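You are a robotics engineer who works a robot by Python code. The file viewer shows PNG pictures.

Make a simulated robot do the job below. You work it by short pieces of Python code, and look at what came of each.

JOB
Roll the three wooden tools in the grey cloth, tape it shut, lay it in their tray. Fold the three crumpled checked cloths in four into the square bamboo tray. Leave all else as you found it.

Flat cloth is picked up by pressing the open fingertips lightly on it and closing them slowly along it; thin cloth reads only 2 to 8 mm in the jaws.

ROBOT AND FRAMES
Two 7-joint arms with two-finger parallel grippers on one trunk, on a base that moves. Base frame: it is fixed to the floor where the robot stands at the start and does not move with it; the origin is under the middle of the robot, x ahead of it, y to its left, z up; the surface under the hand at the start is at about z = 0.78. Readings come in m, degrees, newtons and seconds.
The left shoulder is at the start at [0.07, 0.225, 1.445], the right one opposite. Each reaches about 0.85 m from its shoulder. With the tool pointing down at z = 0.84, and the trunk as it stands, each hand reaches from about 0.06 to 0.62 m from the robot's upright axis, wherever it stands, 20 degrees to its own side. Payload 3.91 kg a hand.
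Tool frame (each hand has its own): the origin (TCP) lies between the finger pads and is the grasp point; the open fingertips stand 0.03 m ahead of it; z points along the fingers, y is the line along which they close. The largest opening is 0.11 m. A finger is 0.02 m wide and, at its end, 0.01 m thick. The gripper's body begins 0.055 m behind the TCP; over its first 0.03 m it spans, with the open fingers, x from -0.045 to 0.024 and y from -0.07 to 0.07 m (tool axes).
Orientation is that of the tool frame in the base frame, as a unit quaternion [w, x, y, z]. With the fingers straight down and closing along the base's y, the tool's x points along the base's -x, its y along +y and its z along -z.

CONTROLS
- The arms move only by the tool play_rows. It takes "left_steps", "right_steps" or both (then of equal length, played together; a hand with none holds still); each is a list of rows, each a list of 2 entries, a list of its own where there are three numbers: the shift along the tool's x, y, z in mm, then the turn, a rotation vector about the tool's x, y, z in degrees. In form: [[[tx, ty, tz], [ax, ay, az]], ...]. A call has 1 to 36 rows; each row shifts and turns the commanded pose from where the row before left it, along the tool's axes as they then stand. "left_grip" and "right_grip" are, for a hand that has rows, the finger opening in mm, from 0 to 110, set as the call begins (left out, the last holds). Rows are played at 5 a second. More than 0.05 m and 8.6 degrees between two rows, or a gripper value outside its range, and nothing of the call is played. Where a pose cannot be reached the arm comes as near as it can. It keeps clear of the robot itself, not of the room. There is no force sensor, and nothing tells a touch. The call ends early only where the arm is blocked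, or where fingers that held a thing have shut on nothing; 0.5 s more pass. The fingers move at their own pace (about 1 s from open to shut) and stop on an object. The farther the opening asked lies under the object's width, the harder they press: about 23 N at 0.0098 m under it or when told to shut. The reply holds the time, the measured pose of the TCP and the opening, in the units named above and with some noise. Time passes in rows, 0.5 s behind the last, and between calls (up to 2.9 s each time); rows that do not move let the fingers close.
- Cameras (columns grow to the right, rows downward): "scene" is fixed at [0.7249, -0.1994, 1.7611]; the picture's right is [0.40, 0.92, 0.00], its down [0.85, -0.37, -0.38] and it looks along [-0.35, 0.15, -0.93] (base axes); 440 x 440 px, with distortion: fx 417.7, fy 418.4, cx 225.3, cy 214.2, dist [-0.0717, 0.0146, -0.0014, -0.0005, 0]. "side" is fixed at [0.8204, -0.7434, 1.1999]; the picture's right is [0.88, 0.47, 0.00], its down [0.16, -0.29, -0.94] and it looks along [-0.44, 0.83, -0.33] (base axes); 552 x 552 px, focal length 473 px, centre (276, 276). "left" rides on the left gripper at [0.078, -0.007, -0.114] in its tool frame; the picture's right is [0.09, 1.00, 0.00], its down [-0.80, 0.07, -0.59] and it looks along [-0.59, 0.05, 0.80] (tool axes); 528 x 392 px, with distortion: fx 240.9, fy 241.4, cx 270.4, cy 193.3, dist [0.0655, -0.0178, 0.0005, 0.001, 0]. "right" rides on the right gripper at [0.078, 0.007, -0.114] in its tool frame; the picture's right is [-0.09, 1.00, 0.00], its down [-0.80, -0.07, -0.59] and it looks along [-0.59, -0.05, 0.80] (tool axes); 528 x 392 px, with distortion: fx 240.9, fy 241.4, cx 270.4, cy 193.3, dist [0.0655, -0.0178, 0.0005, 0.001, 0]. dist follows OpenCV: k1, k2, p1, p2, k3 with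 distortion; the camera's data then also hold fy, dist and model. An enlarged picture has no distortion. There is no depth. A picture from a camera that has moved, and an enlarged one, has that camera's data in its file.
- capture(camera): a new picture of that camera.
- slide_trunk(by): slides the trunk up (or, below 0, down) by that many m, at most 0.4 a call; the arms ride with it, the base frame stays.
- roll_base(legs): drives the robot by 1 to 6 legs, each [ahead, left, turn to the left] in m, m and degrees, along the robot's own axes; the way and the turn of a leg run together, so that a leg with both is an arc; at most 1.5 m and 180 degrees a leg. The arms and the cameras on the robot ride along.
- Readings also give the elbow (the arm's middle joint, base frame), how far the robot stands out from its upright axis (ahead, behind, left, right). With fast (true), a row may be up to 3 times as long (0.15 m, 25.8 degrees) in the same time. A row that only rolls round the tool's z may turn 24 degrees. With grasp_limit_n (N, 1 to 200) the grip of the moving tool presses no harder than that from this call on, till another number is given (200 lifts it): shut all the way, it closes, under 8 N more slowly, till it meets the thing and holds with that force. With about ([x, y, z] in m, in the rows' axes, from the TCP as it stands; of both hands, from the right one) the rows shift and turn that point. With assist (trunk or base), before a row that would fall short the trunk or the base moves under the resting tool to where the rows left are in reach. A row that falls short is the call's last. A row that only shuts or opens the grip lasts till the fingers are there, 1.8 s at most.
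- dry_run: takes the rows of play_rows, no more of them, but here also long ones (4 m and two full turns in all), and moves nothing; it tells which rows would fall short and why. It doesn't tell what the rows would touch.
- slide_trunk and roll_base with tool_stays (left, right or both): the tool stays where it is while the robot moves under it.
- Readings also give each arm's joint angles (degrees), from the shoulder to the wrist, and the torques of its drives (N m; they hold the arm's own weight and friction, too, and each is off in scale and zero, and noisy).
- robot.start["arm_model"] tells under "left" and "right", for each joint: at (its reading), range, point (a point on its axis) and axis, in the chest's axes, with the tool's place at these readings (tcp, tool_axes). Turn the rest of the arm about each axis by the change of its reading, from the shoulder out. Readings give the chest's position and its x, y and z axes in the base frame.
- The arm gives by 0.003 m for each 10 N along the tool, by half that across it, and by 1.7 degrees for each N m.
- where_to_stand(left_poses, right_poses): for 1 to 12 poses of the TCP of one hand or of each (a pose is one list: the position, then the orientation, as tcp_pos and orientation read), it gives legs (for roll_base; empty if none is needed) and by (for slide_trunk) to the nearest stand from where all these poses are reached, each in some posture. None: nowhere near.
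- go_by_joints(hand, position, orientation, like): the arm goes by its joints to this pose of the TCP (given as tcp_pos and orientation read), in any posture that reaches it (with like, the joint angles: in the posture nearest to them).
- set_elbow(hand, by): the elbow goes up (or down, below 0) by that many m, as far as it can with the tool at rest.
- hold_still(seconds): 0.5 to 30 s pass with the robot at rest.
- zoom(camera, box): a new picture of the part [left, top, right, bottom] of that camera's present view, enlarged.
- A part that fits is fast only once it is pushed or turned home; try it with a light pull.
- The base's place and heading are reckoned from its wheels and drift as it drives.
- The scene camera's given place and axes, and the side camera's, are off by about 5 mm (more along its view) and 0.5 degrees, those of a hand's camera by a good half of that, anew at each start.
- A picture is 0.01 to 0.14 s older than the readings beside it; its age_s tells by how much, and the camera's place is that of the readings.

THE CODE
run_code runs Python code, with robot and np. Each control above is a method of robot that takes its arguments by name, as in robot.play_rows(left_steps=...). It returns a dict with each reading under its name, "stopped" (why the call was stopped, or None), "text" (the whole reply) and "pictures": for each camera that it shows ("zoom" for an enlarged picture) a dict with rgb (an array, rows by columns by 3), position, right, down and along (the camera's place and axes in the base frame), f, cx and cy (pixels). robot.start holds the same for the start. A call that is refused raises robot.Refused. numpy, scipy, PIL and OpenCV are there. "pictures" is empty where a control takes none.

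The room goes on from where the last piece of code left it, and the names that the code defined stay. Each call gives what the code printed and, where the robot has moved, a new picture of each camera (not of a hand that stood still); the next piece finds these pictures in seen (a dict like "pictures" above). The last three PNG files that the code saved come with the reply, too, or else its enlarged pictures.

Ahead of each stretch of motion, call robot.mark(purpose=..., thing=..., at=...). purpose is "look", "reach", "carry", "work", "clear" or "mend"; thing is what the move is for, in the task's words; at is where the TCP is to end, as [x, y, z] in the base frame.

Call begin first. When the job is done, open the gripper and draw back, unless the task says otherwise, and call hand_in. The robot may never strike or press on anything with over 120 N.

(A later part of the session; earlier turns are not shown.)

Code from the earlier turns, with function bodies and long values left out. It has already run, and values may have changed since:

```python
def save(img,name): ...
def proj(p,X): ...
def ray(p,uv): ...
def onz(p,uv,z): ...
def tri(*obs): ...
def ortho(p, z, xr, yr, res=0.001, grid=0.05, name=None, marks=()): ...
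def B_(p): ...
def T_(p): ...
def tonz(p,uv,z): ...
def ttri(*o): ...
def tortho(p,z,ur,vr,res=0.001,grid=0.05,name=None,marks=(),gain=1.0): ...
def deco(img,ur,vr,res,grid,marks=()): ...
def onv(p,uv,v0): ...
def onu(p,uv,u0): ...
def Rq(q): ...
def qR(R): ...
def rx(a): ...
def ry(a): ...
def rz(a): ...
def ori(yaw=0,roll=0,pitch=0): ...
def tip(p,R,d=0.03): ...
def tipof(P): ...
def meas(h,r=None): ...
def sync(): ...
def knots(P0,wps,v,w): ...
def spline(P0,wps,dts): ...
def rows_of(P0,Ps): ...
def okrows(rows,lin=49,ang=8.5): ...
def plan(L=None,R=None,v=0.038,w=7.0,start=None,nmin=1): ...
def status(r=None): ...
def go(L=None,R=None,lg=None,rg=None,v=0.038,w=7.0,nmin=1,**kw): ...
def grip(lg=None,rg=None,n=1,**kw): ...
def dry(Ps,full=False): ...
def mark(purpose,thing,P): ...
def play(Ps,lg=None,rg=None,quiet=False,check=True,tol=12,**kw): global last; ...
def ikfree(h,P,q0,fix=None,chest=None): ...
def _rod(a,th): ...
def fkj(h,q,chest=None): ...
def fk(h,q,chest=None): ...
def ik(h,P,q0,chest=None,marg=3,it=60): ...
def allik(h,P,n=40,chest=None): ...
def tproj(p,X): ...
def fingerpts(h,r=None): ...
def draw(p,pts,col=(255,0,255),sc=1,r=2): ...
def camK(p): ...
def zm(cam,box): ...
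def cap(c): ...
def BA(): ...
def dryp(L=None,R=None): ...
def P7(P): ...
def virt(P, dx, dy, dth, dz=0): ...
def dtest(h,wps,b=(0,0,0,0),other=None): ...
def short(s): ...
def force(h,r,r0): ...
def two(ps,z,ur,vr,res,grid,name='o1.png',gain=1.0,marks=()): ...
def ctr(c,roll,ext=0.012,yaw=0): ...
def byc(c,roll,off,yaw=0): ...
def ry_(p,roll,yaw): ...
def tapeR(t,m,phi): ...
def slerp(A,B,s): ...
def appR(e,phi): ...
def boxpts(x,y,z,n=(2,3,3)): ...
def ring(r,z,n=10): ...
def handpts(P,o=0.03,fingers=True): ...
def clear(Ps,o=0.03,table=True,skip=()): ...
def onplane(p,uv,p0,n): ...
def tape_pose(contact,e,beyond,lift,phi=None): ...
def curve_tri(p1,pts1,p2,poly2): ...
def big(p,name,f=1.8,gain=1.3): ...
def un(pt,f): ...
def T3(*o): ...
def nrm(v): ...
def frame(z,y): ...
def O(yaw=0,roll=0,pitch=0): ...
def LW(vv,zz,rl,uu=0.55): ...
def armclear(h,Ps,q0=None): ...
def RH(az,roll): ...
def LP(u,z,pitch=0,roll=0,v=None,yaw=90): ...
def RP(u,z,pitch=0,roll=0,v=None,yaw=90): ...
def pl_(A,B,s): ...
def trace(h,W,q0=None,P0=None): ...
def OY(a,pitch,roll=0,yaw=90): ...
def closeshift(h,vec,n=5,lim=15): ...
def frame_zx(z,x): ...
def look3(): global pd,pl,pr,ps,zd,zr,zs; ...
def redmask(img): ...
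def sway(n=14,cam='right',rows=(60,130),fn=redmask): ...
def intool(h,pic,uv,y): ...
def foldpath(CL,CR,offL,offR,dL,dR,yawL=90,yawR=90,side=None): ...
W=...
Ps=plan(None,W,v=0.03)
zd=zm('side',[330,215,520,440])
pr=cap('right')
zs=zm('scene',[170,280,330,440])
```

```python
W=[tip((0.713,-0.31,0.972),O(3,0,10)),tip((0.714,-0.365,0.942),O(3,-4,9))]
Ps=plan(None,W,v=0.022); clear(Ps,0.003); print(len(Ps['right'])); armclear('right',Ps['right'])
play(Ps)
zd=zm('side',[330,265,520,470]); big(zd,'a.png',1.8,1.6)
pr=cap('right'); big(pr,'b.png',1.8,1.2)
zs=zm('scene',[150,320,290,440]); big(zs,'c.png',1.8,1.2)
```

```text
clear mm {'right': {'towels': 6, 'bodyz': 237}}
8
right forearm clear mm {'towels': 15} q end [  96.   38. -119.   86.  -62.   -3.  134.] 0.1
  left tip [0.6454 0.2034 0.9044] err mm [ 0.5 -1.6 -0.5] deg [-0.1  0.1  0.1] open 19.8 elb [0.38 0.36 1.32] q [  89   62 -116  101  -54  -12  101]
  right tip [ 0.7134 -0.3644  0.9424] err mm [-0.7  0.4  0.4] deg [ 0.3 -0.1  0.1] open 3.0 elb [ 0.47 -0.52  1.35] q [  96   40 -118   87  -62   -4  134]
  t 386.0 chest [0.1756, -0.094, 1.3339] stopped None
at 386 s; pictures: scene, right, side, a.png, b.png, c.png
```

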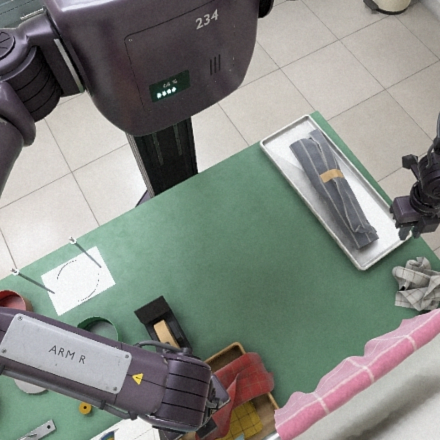

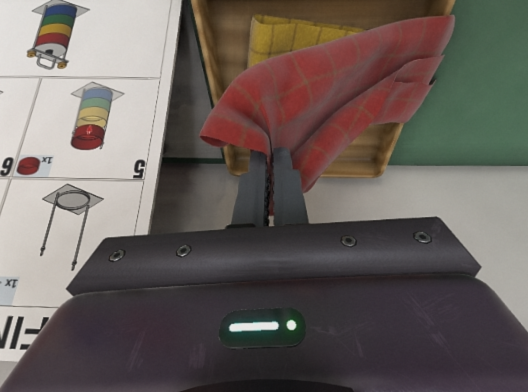

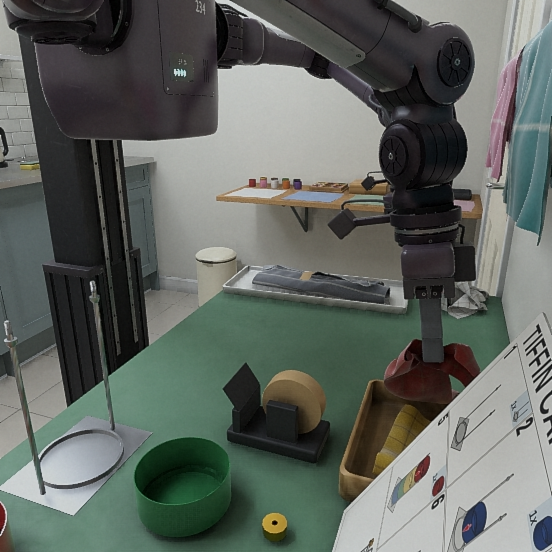

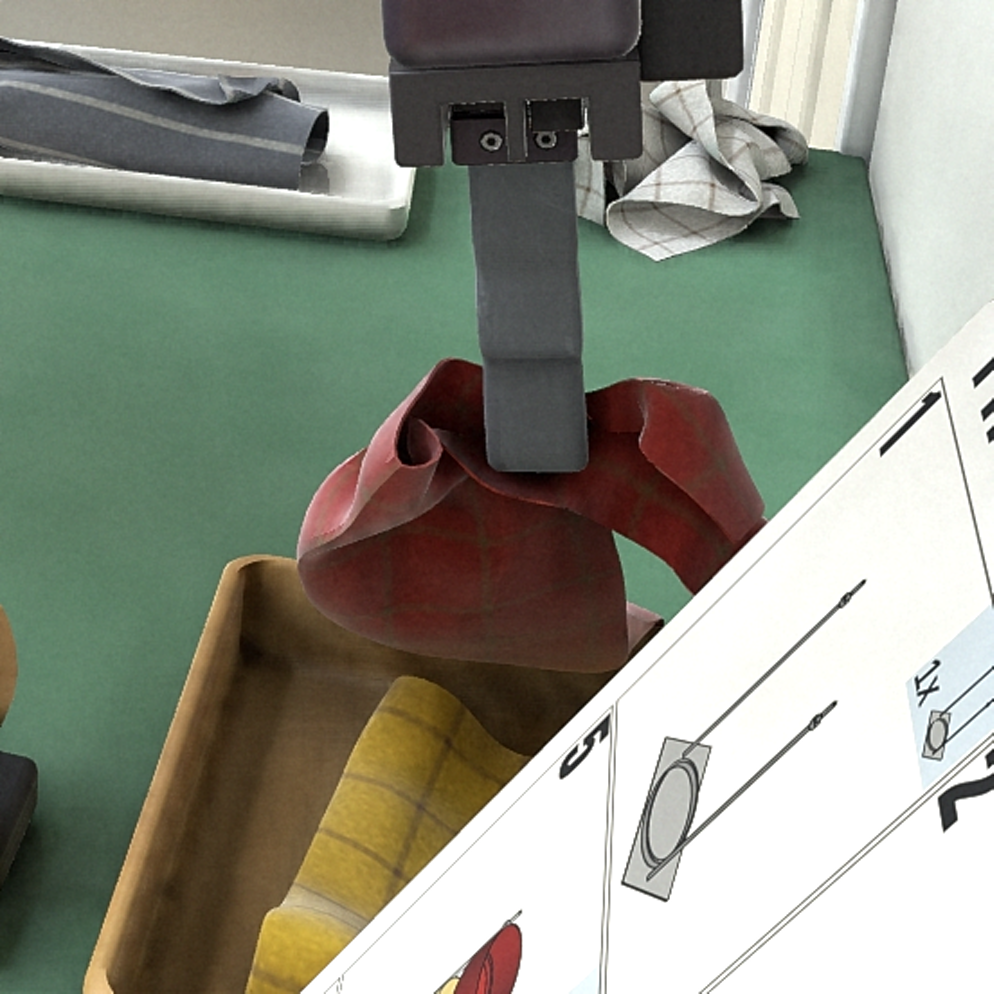

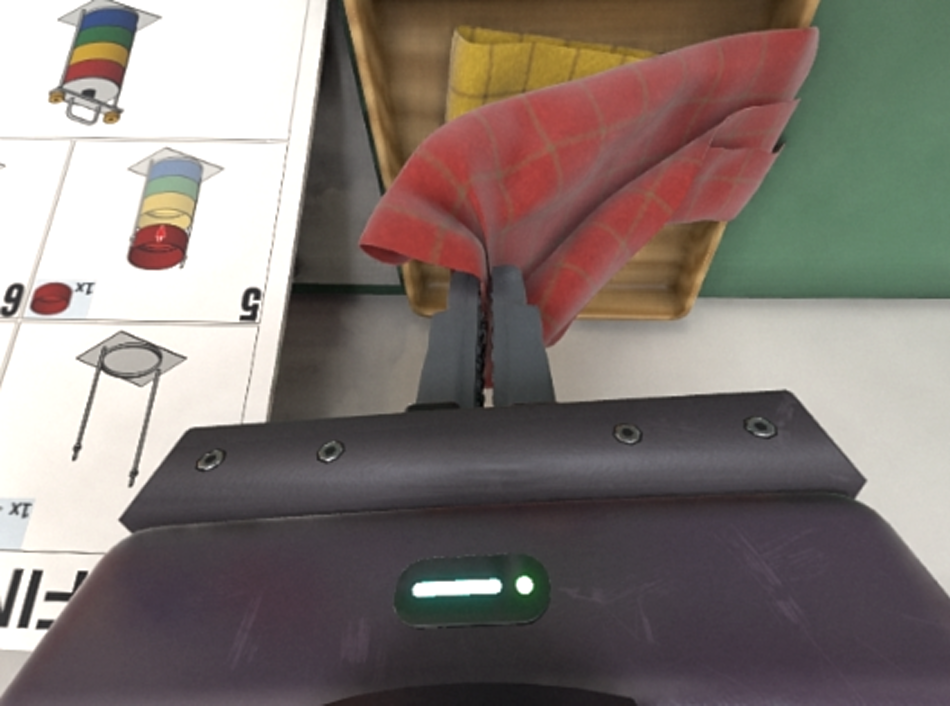

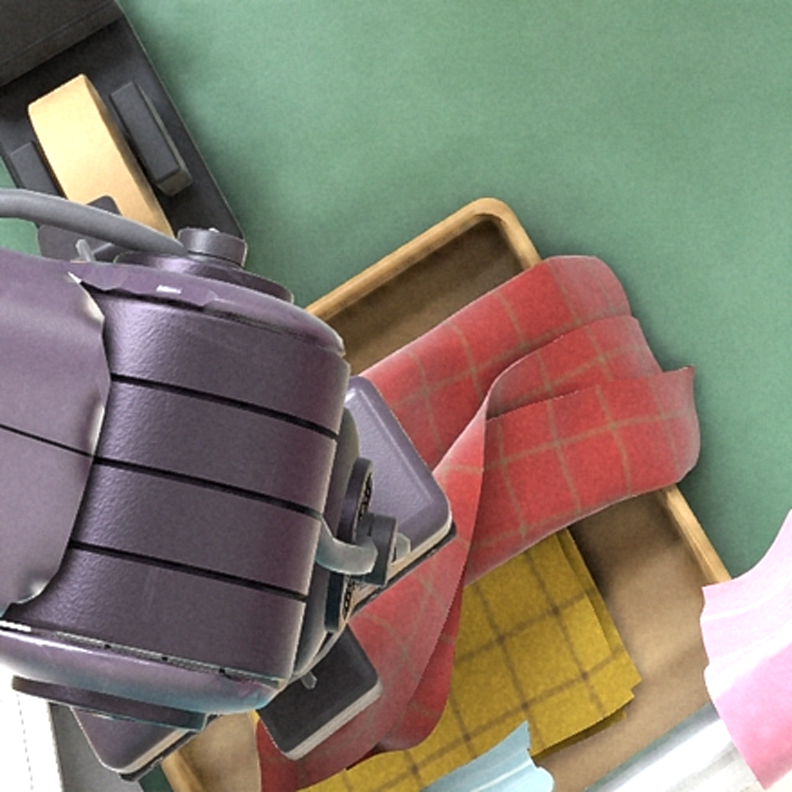

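```python
W=[tip((0.708,-0.29,0.995),O(2,8,10)),tip((0.70,-0.20,1.025),O(0,22,8)),tip((0.695,-0.155,1.025),O(0,28,7))]
Ps=plan(None,W,v=0.026); clear(Ps,0.003); print(len(Ps['right'])); armclear('right',Ps['right']); print(dtest('right',W))
```

```text
clear mm {'right': {'towels': 13, 'bodyz': 248}}
10
right forearm clear mm {'towels': 17} q end [  92.   37. -102.   94.  -52.   10.  151.] 0.0
ok
at 386 s; pictures: scene, side
```

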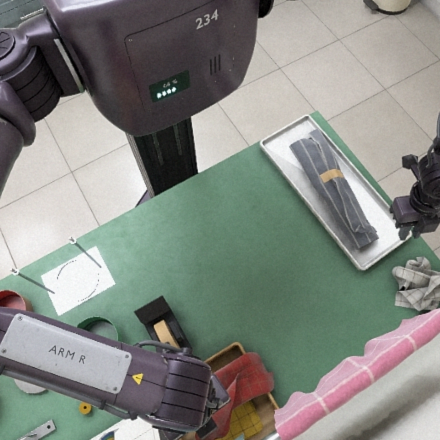

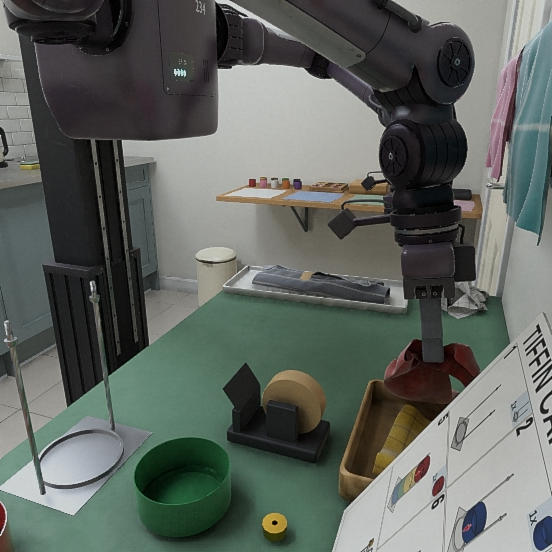

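```python
mark('mend','red checked cloth',W[-1])
play(Ps)
zd=zm('side',[330,215,520,440]); big(zd,'a.png',1.8,1.6)
pr=cap('right'); big(pr,'b.png',1.8,1.2)
zs=zm('scene',[220,280,380,440]); big(zs,'c.png',1.8,1.2)
pl=cap('left')
```

```text
left tip [0.6454 0.2036 0.9043] err mm [ 0.4 -1.4 -0.6] deg [-0.1  0.1  0.1] open 19.8 elb [0.38 0.36 1.32] q [  89   62 -116  101  -54  -12  101]
  right tip [ 0.6943 -0.1554  1.025 ] err mm [-0.7 -0.3  0. ] deg [-0.2  0.  -0.3] open 3.0 elb [ 0.47 -0.51  1.34] q [  92   38 -102   95  -51    9  152]
  t 389.2 chest [0.1755, -0.0935, 1.3359] stopped None
at 390 s; pictures: scene, right, side, a.png, b.png, c.png
```

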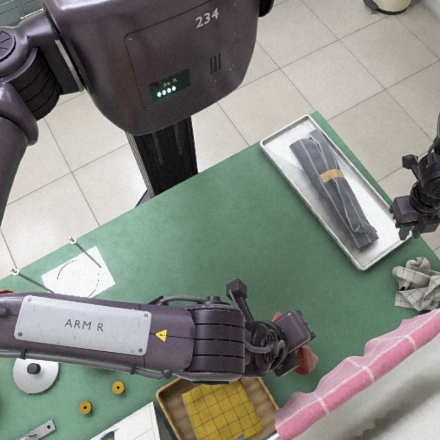

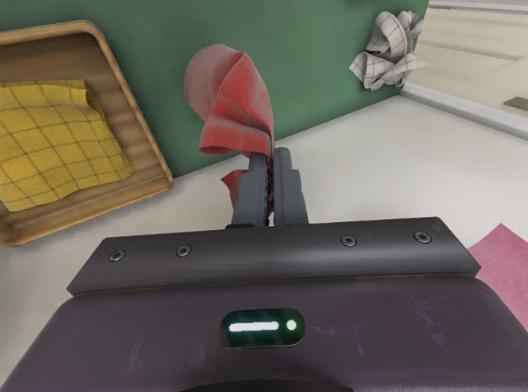

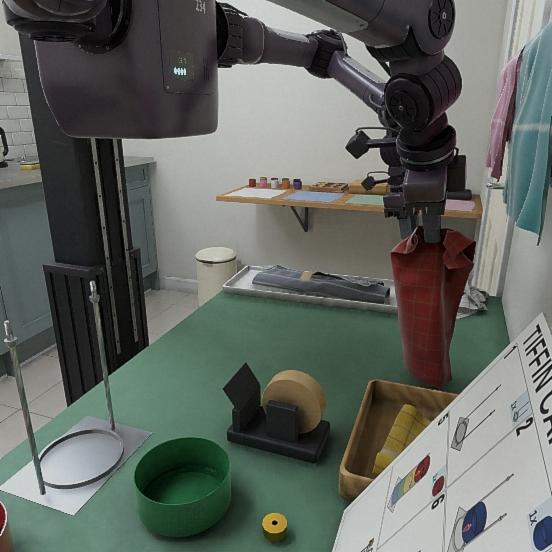

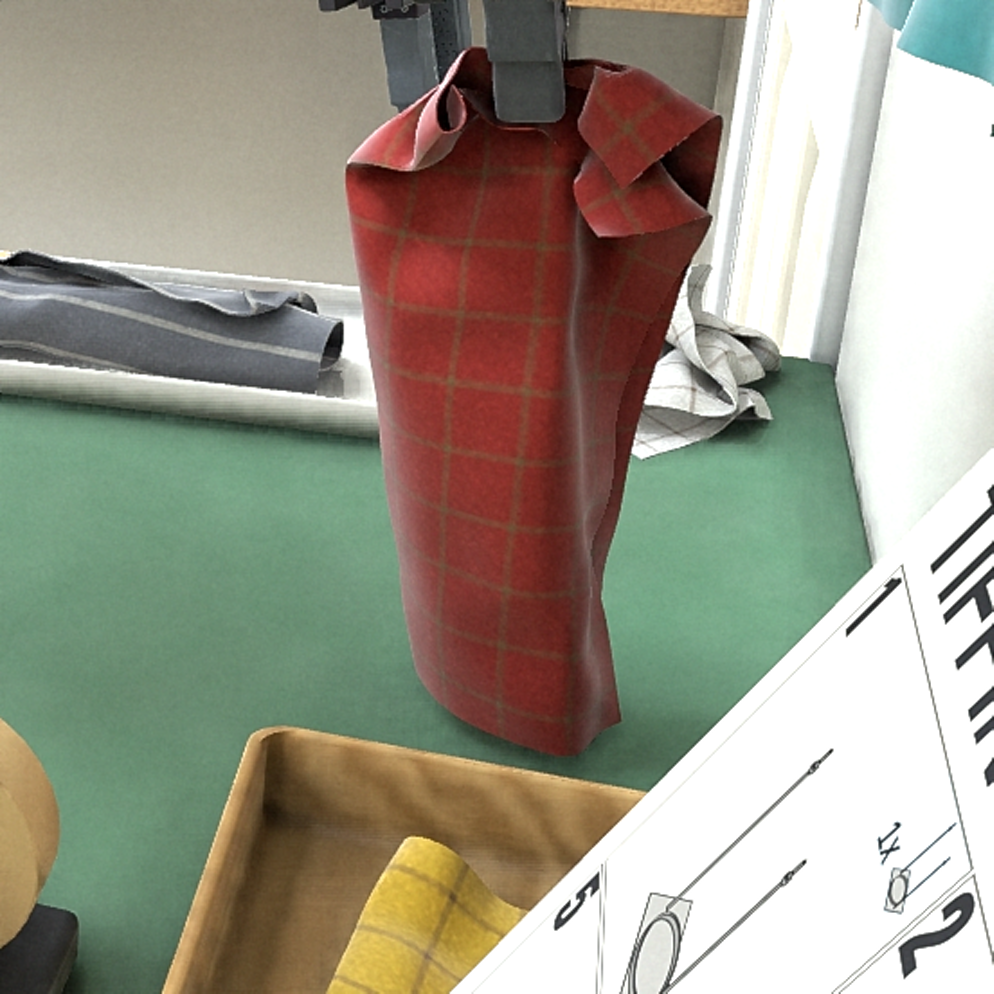

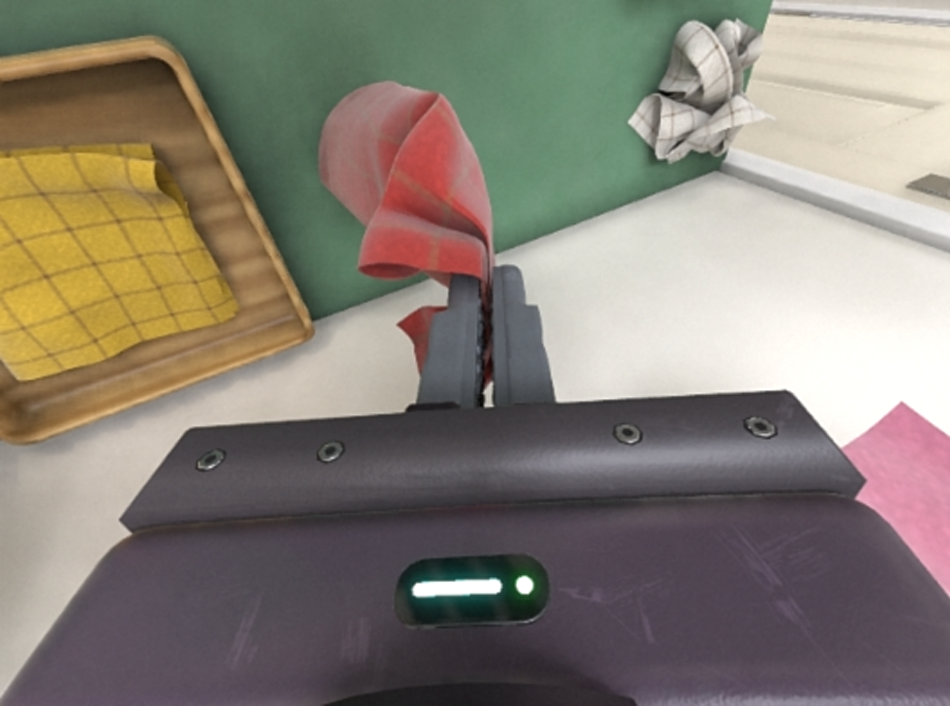

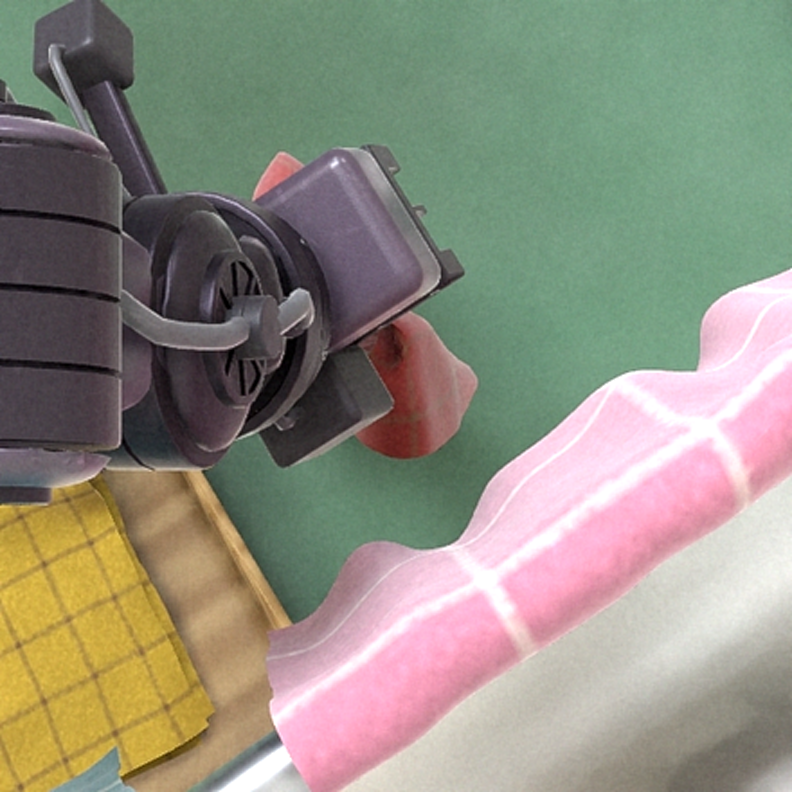

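```python
W=[tip((0.698,-0.175,1.022),O(0,-22,8))]
Ps=plan(None,W,v=0.026,w=6); clear(Ps,0.003); print(len(Ps['right'])); armclear('right',Ps['right']); print(dtest('right',W))
trace('right',W)
```

```text
clear mm {'right': {'towels': 18, 'bodyz': 286}}
10
right forearm clear mm {'towels': 27} q end [ 105.   -7. -124.   69.  -81.   13.  160.] 0.1
ok
   [ 0.698 -0.175  1.022] [ 105.   -7. -124.   69.  -81.   13.  160.] 0.0 elb [ 0.51 -0.29  1.4 ]
at 390 s; pictures: scene, side
```

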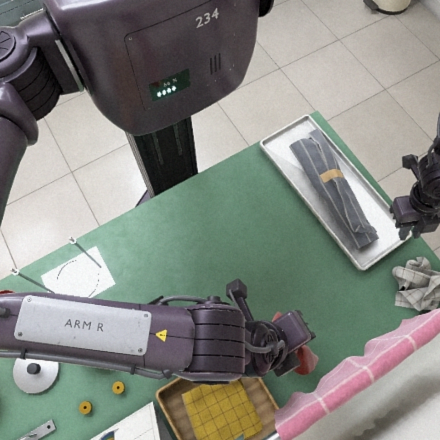

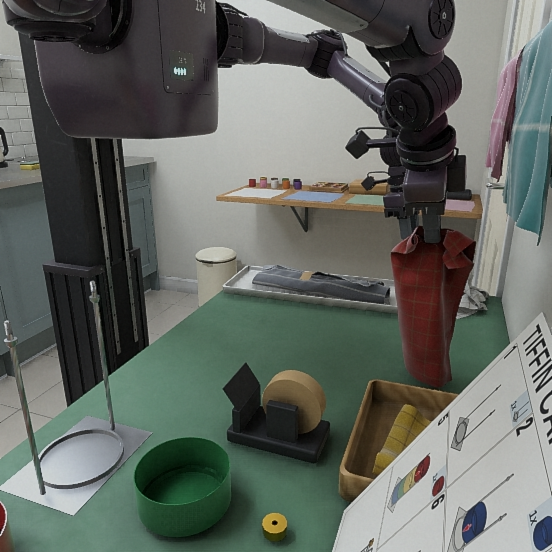

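```python
play(Ps)
zd=zm('side',[330,215,520,440]); big(zd,'a.png',1.8,1.6)
pr=cap('right'); big(pr,'b.png',1.8,1.2)
zs=zm('scene',[220,280,380,440]); big(zs,'c.png',1.8,1.2)
```

```text
left tip [0.6454 0.2038 0.9044] err mm [ 0.4 -1.2 -0.5] deg [-0.1  0.1  0.1] open 19.8 elb [0.38 0.36 1.32] q [  89   62 -116  101  -54  -13  101]
  right tip [ 0.6979 -0.1748  1.0229] err mm [-0.2  0.1  1. ] deg [ 0.1 -0.2 -0.2] open 3.0 elb [ 0.51 -0.29  1.42] q [ 108   -7 -126   73  -78   15  163]
  t 392.4 chest [0.1753, -0.0919, 1.3353] stopped None
at 393 s; pictures: scene, right, side, a.png, b.png, c.png
```

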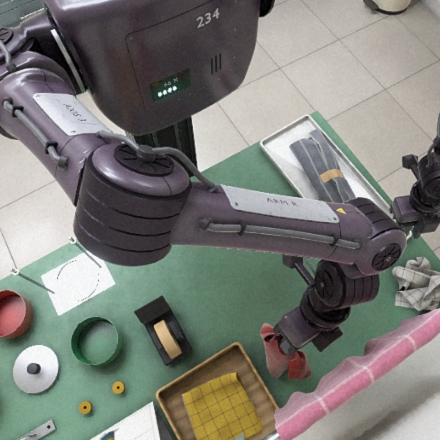

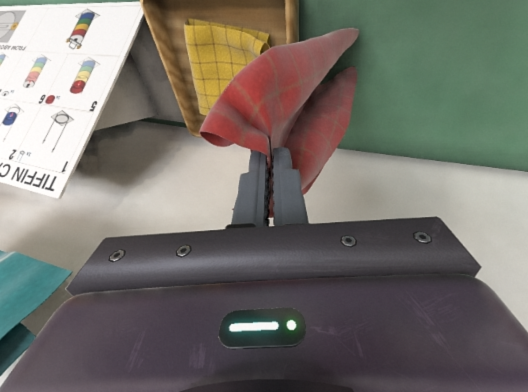

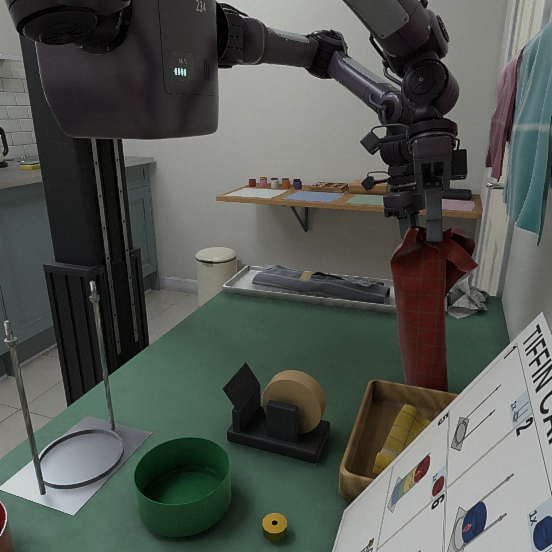

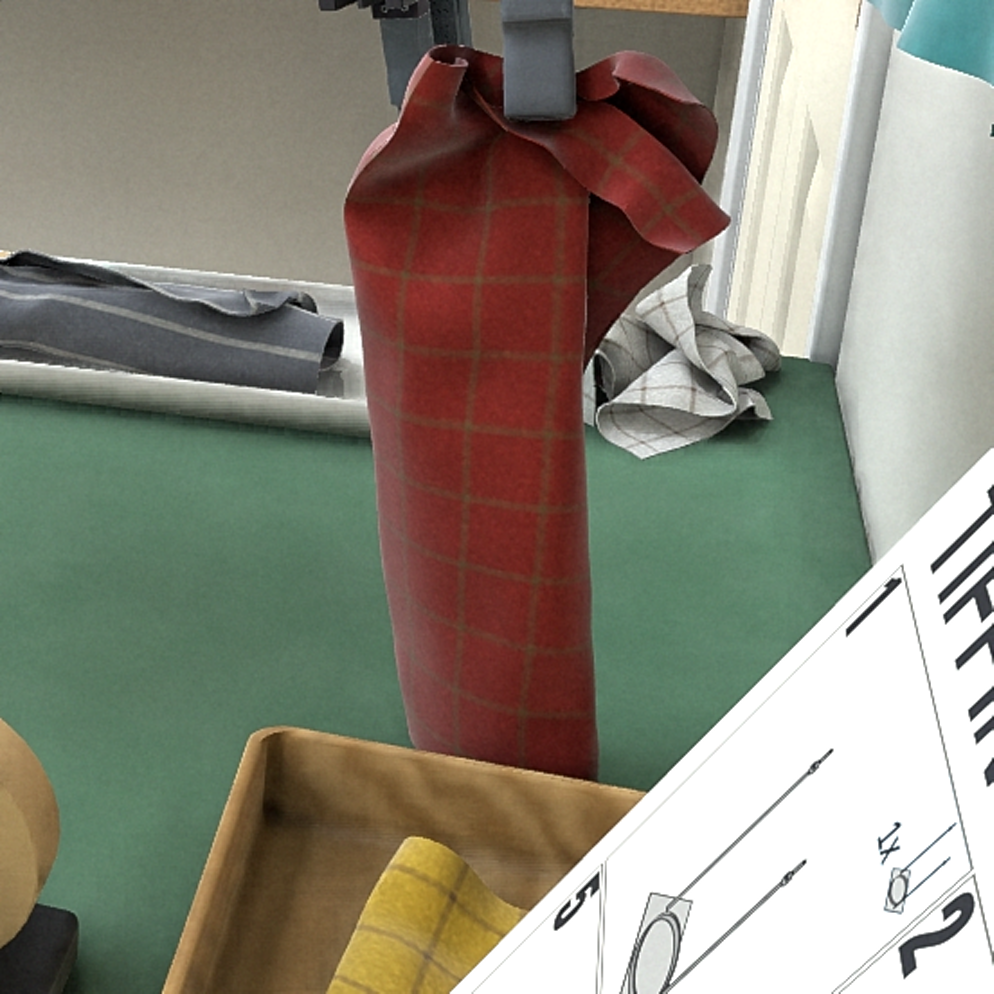

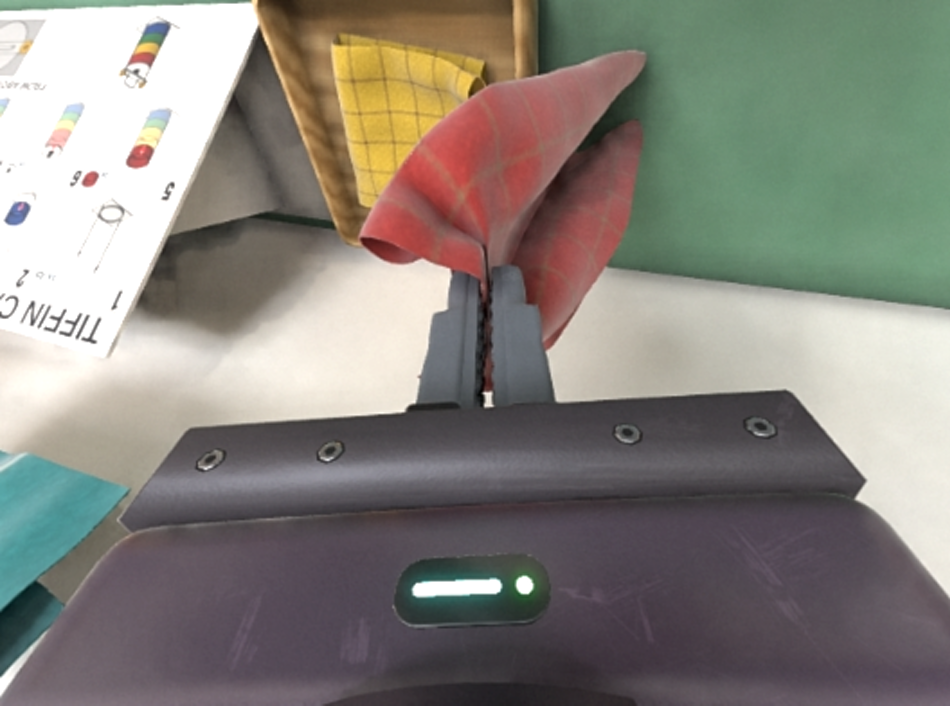

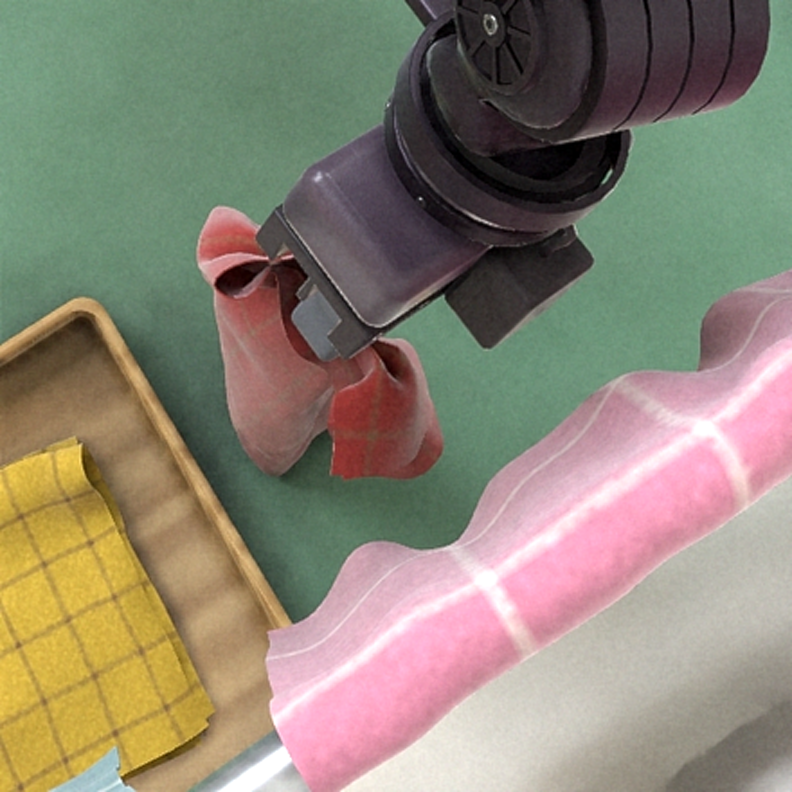

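```python
print(tonz(pr,un((645,55),1.8),0.808),tonz(pr,un((638,122),1.8),0.808),tonz(zs,un((278,472),1.8),0.805),tonz(zs,un((232,430),1.8),0.805),tonz(zs,un((328,428),1.8),0.805))
zr=zm('right',[260,10,390,160]); big(zr,'a.png',1.8,1.5)
zs2=zm('scene',[250,310,330,390]); big(zs2,'b.png',1.8,1.3)
pl=cap('left'); big(pl,'c.png',1.8,1.2)
```

```text
[ 0.6739 -0.1518  0.808 ] [ 0.7114 -0.1499  0.808 ] [ 0.7388 -0.195   0.805 ] [ 0.7134 -0.2028  0.805 ] [ 0.7352 -0.1653  0.805 ]
at 393 s; pictures: a.png, b.png, c.png
```

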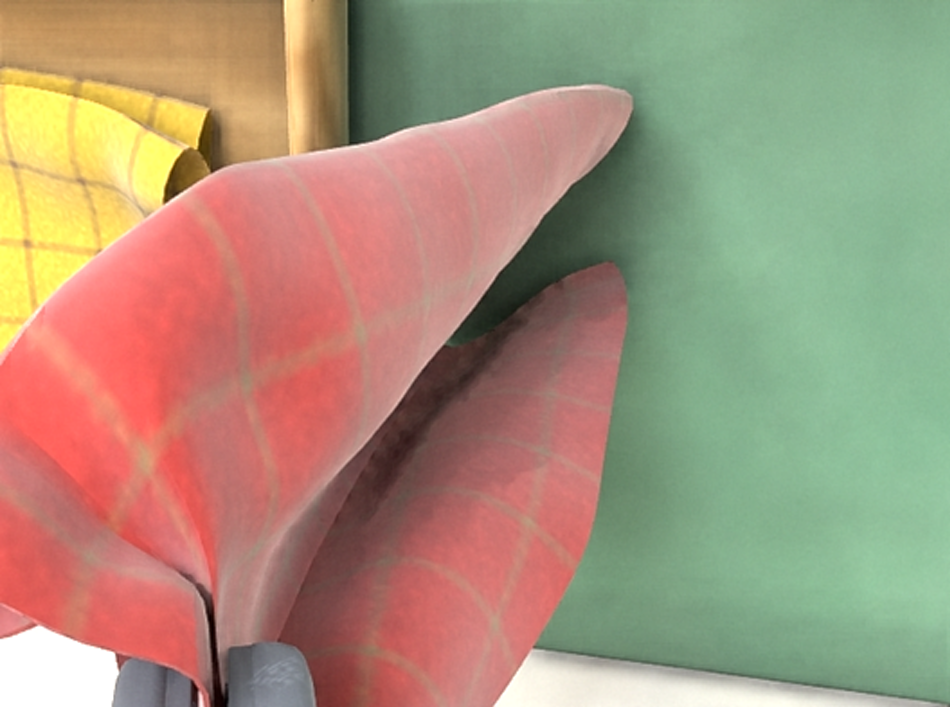

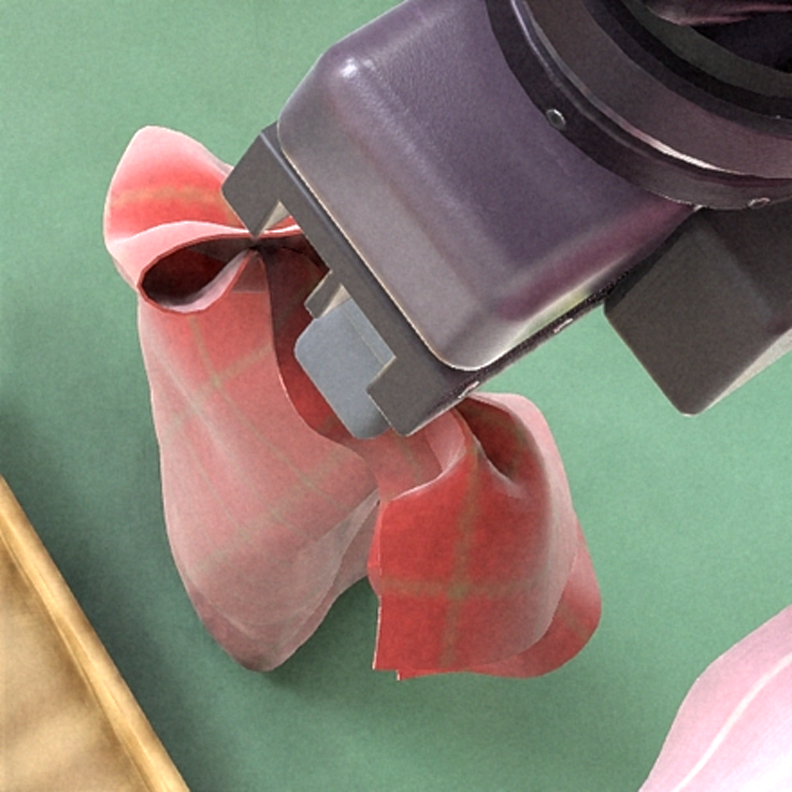

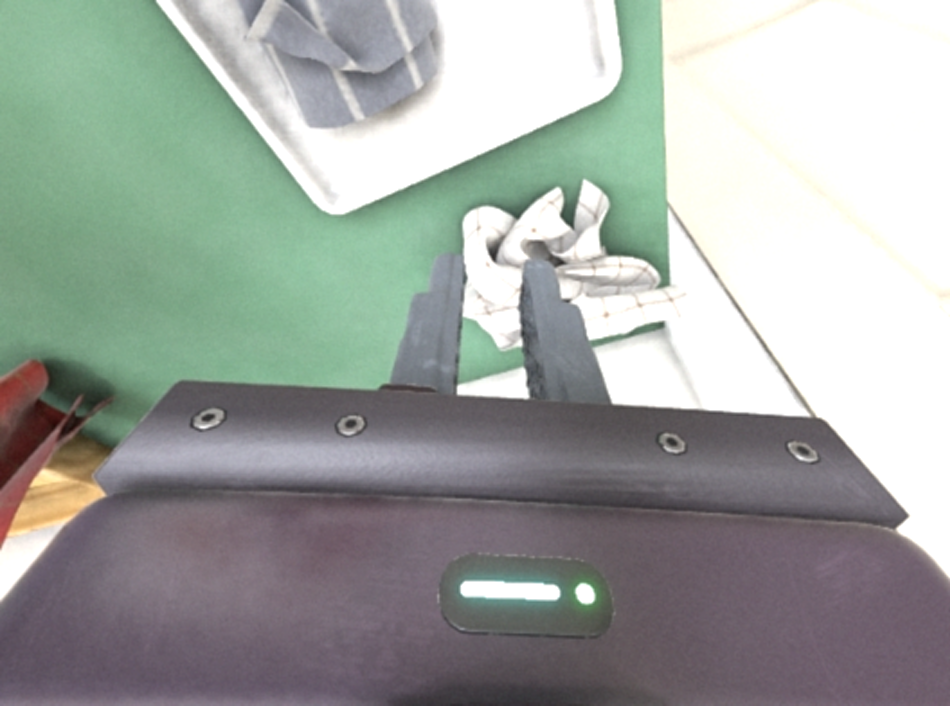

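```python
print([j['range'] for j in robot.start['arm_model']['right']['joints']] if 'joints' in robot.start['arm_model']['right'] else robot.start['arm_model']['right'])
for yw in (0,10,20):
    W=[tip((0.615,-0.05,1.015),OY(yw,4,3,0)),tip((0.66,-0.075,0.96),OY(yw,6,3,0)),tip((0.715,-0.12,0.90),OY(yw,10,3,0)),tip((0.74,-0.20,0.885),O(yw,3,12)),tip((0.738,-0.33,0.90),O(yw/2,0,12))]
    print(yw,dtest('right',W)); trace('right',W)
```

```text
{'at': [0.88, -0.08, -20.58, 97.56, 1.34, -98.25, 19.19], 'range': [[-66.0, 170.0], [-23.0, 147.0], [-147.0, 147.0], [2.0, 144.0], [-84.0, 84.0], [-115.0, 115.0], [-172.0, 172.0]], 'point': [[0.065, -0.1562, 0.0003], [0.065, -0.2262, 0.0002], [0.0667, -0.226, -0.0897], [0.0893, -0.2185, -0.2993], [0.3559, -0.1183, -0.2765], [0.4259, -0.0939, -0.2652], [0.4263, -0.0938, -0.3202]], 'axis': [[0.0, -1.0, -0.0008], [-0.9998, 0.0, -0.0187], [0.0187, 0.0022, -0.9998], [0.3514, -0.9362, 0.0045], [0.1417, 0.0484, -0.9887], [0.3297, -0.9441, 0.001], [0.0063, 0.0011, -1.0]], 'slides': [False, False, False, False, False, False, False], 'tcp': [0.4271, -0.0936, -0.4552], 'tool_axes': [[-1.0, -0.001, -0.0063], [-0.001, 1.0, 0.0011], [0.0063, 0.0011, -1.0]]}
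0 ok
   [ 0.615 -0.05   1.015] [ 90.   4. -95.  83. -81.  -2. 169.] 1.6 elb [ 0.53 -0.34  1.33]
   [ 0.66  -0.075  0.96 ] [  86.    5. -101.   76.  -73.   -6.  160.] 0.0 elb [ 0.53 -0.35  1.31]
   [ 0.715 -0.12   0.9  ] [  82.    8. -106.   67.  -63.   -8.  149.] 0.0 elb [ 0.52 -0.36  1.29]
   [ 0.74  -0.2    0.885] [  82.   18. -109.   70.  -57.   -8.  142.] 0.0 elb [ 0.51 -0.42  1.29]
   [ 0.738 -0.33   0.9  ] [  86.   35. -112.   78.  -56.   -7.  134.] 0.0 elb [ 0.48 -0.5   1.31]
10 ok
   [ 0.615 -0.05   1.015] [ 105.    1. -113.   88.  -64.   12.  168.] 0.0 elb [ 0.52 -0.33  1.4 ]
   [ 0.66  -0.075  0.96 ] [  99.    2. -119.   80.  -58.    9.  160.] 0.0 elb [ 0.52 -0.33  1.37]
   [ 0.715 -0.12   0.9  ] [  93.    4. -126.   71.  -49.    6.  152.] 0.0 elb [ 0.53 -0.35  1.34]
   [ 0.74  -0.2    0.885] [  93.   12. -131.   73.  -44.    4.  146.] 0.0 elb [ 0.52 -0.39  1.34]
   [ 0.738 -0.33   0.9  ] [  99.   28. -136.   81.  -43.    4.  141.] 0.0 elb [ 0.5  -0.47  1.36]
20 ok
   [ 0.615 -0.05   1.015] [ 106.    1. -114.   88.  -62.   14.  158.] 0.0 elb [ 0.52 -0.33  1.41]
   [ 0.66  -0.075  0.96 ] [ 100.    2. -121.   80.  -56.   11.  151.] 0.0 elb [ 0.52 -0.33  1.38]
   [ 0.715 -0.12   0.9  ] [  93.    4. -127.   71.  -47.    8.  142.] 0.0 elb [ 0.53 -0.35  1.34]
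   [ 0.74  -0.2    0.885] [  94.   11. -132.   73.  -43.    5.  137.] 0.0 elb [ 0.52 -0.39  1.34]
   [ 0.738 -0.33   0.9  ] [  99.   28. -136.   81.  -42.    4.  136.] 0.0 elb [ 0.5  -0.47  1.36]
at 393 s; pictures: scene, side
```

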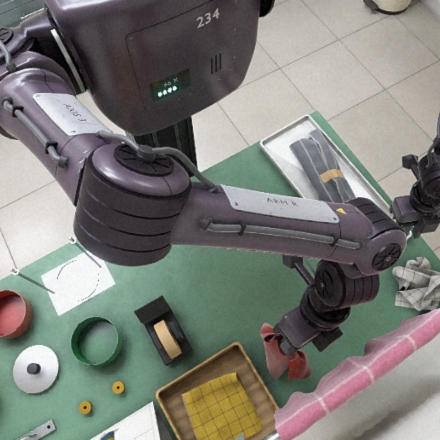

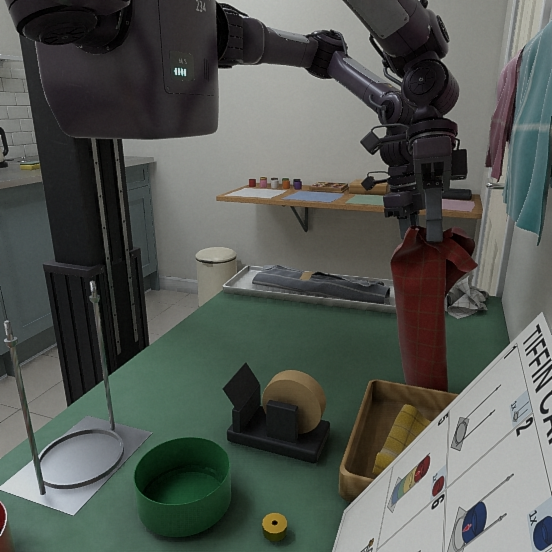

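```python
W=[tip((0.618,-0.05,1.015),OY(6,4,4,0))]
Ps=plan(None,W,v=0.026,w=5); clear(Ps,0.003); print(len(Ps['right']))
mark('mend','red checked cloth',W[-1])
play(Ps)
zd=zm('side',[300,205,490,430]); big(zd,'a.png',1.8,1.6)
pr=cap('right'); big(pr,'b.png',1.8,1.2)
pl=cap('left'); big(pl,'c.png',1.8,1.2)
```

```text
clear mm {'right': {'towels': 22, 'bodyz': 293}}
7
  left tip [0.6455 0.2038 0.9042] err mm [ 0.6 -1.2 -0.7] deg [-0.1  0.2  0.1] open 19.8 elb [0.38 0.36 1.32] q [  89   62 -116  101  -54  -13  101]
  right tip [ 0.6176 -0.05    1.0152] err mm [-0.3 -0.1  0.2] deg [0.1 0.2 0.2] open 3.0 elb [ 0.52 -0.34  1.4 ] q [ 104    3 -111   89  -65   11  171]
  t 394.5 chest [0.1754, -0.0923, 1.3347] stopped None
at 396 s; pictures: scene, right, side, a.png, b.png, c.png
```

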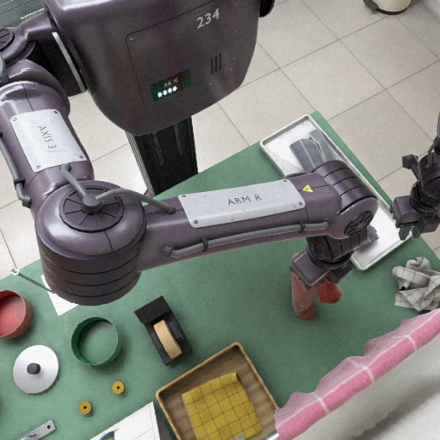

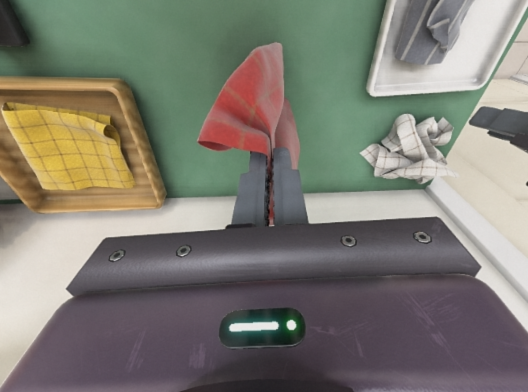

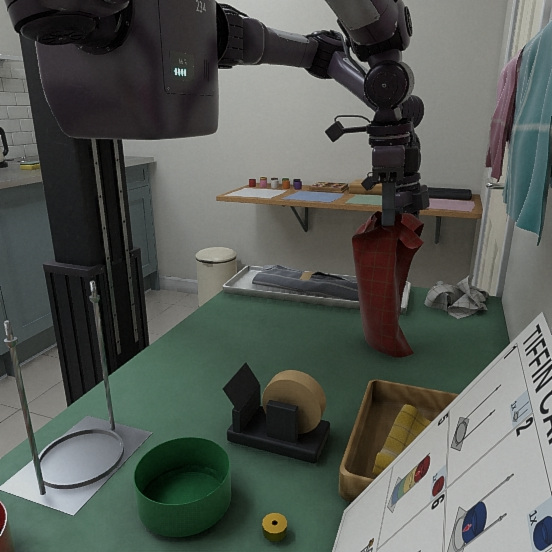

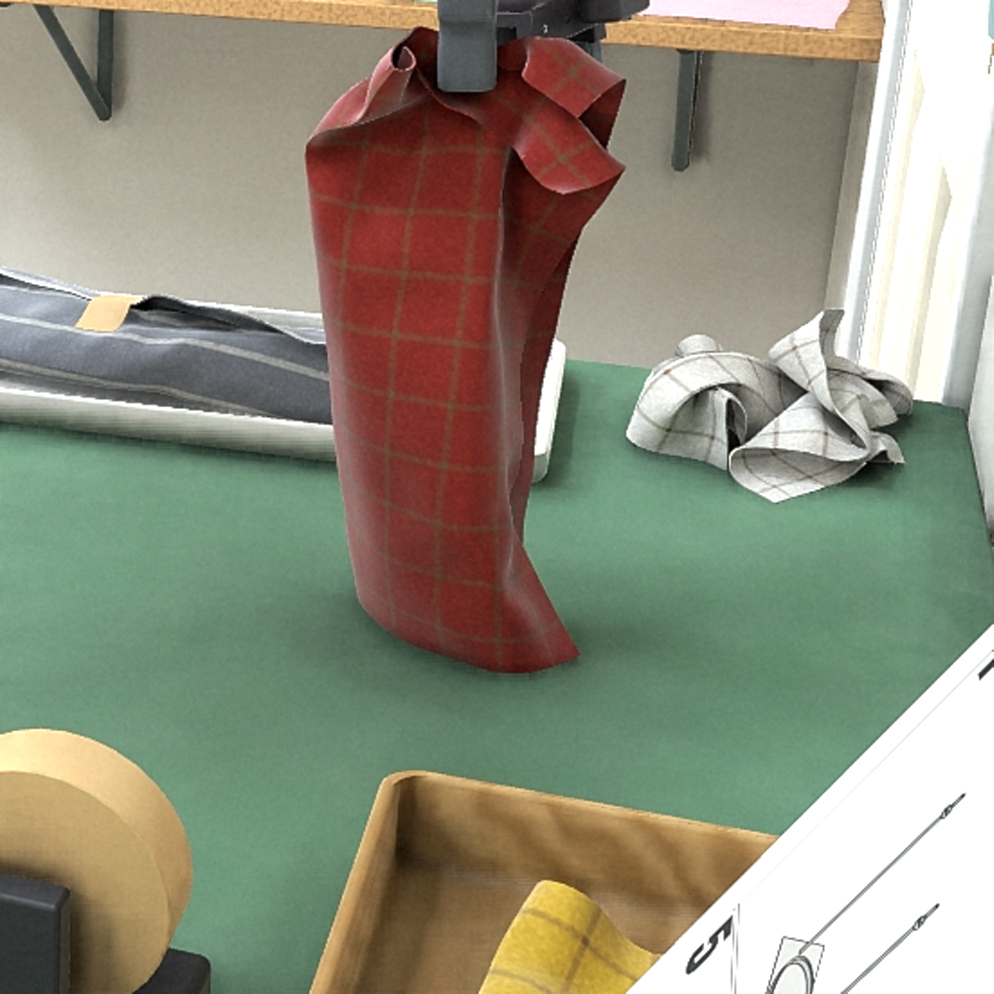

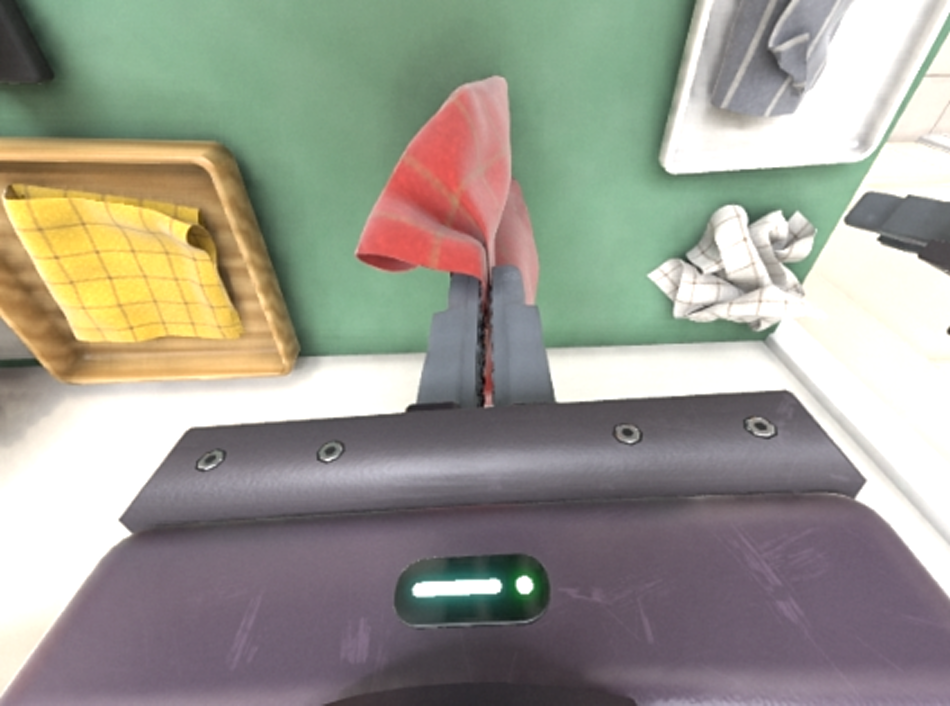

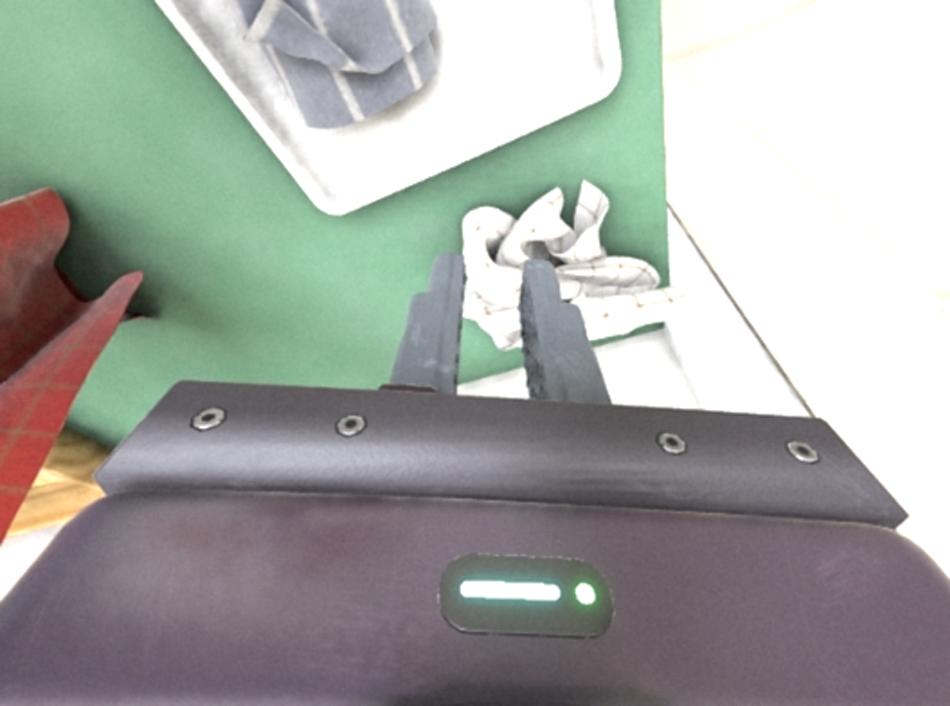

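```python
zl=zm('left',[0,80,130,210]); big(zl,'a.png',1.8,1.5)
zs=zm('scene',[270,255,350,335]); big(zs,'b.png',1.8,1.3)
for nm,q,z in (('near',(55,192),0.795),('topfar',(138,273),0.786),('lowfar',(153,318),0.782),('apex',(88,300),0.79)):
    print(nm,tonz(pl,un(q,1.8),z))
print(T3((pl,(153,318),1.8),(zd,(580,657),1.8)))
```

```text
near [ 0.5893 -0.01    0.795 ]
topfar [ 0.646  -0.0277  0.786 ]
lowfar [ 0.6807 -0.0568  0.782 ]
apex [ 0.6495 -0.0695  0.79  ]
(array([ 0.6804, -0.0563,  0.7825]), [0.0, 0.0])
at 396 s; pictures: a.png, b.png
```

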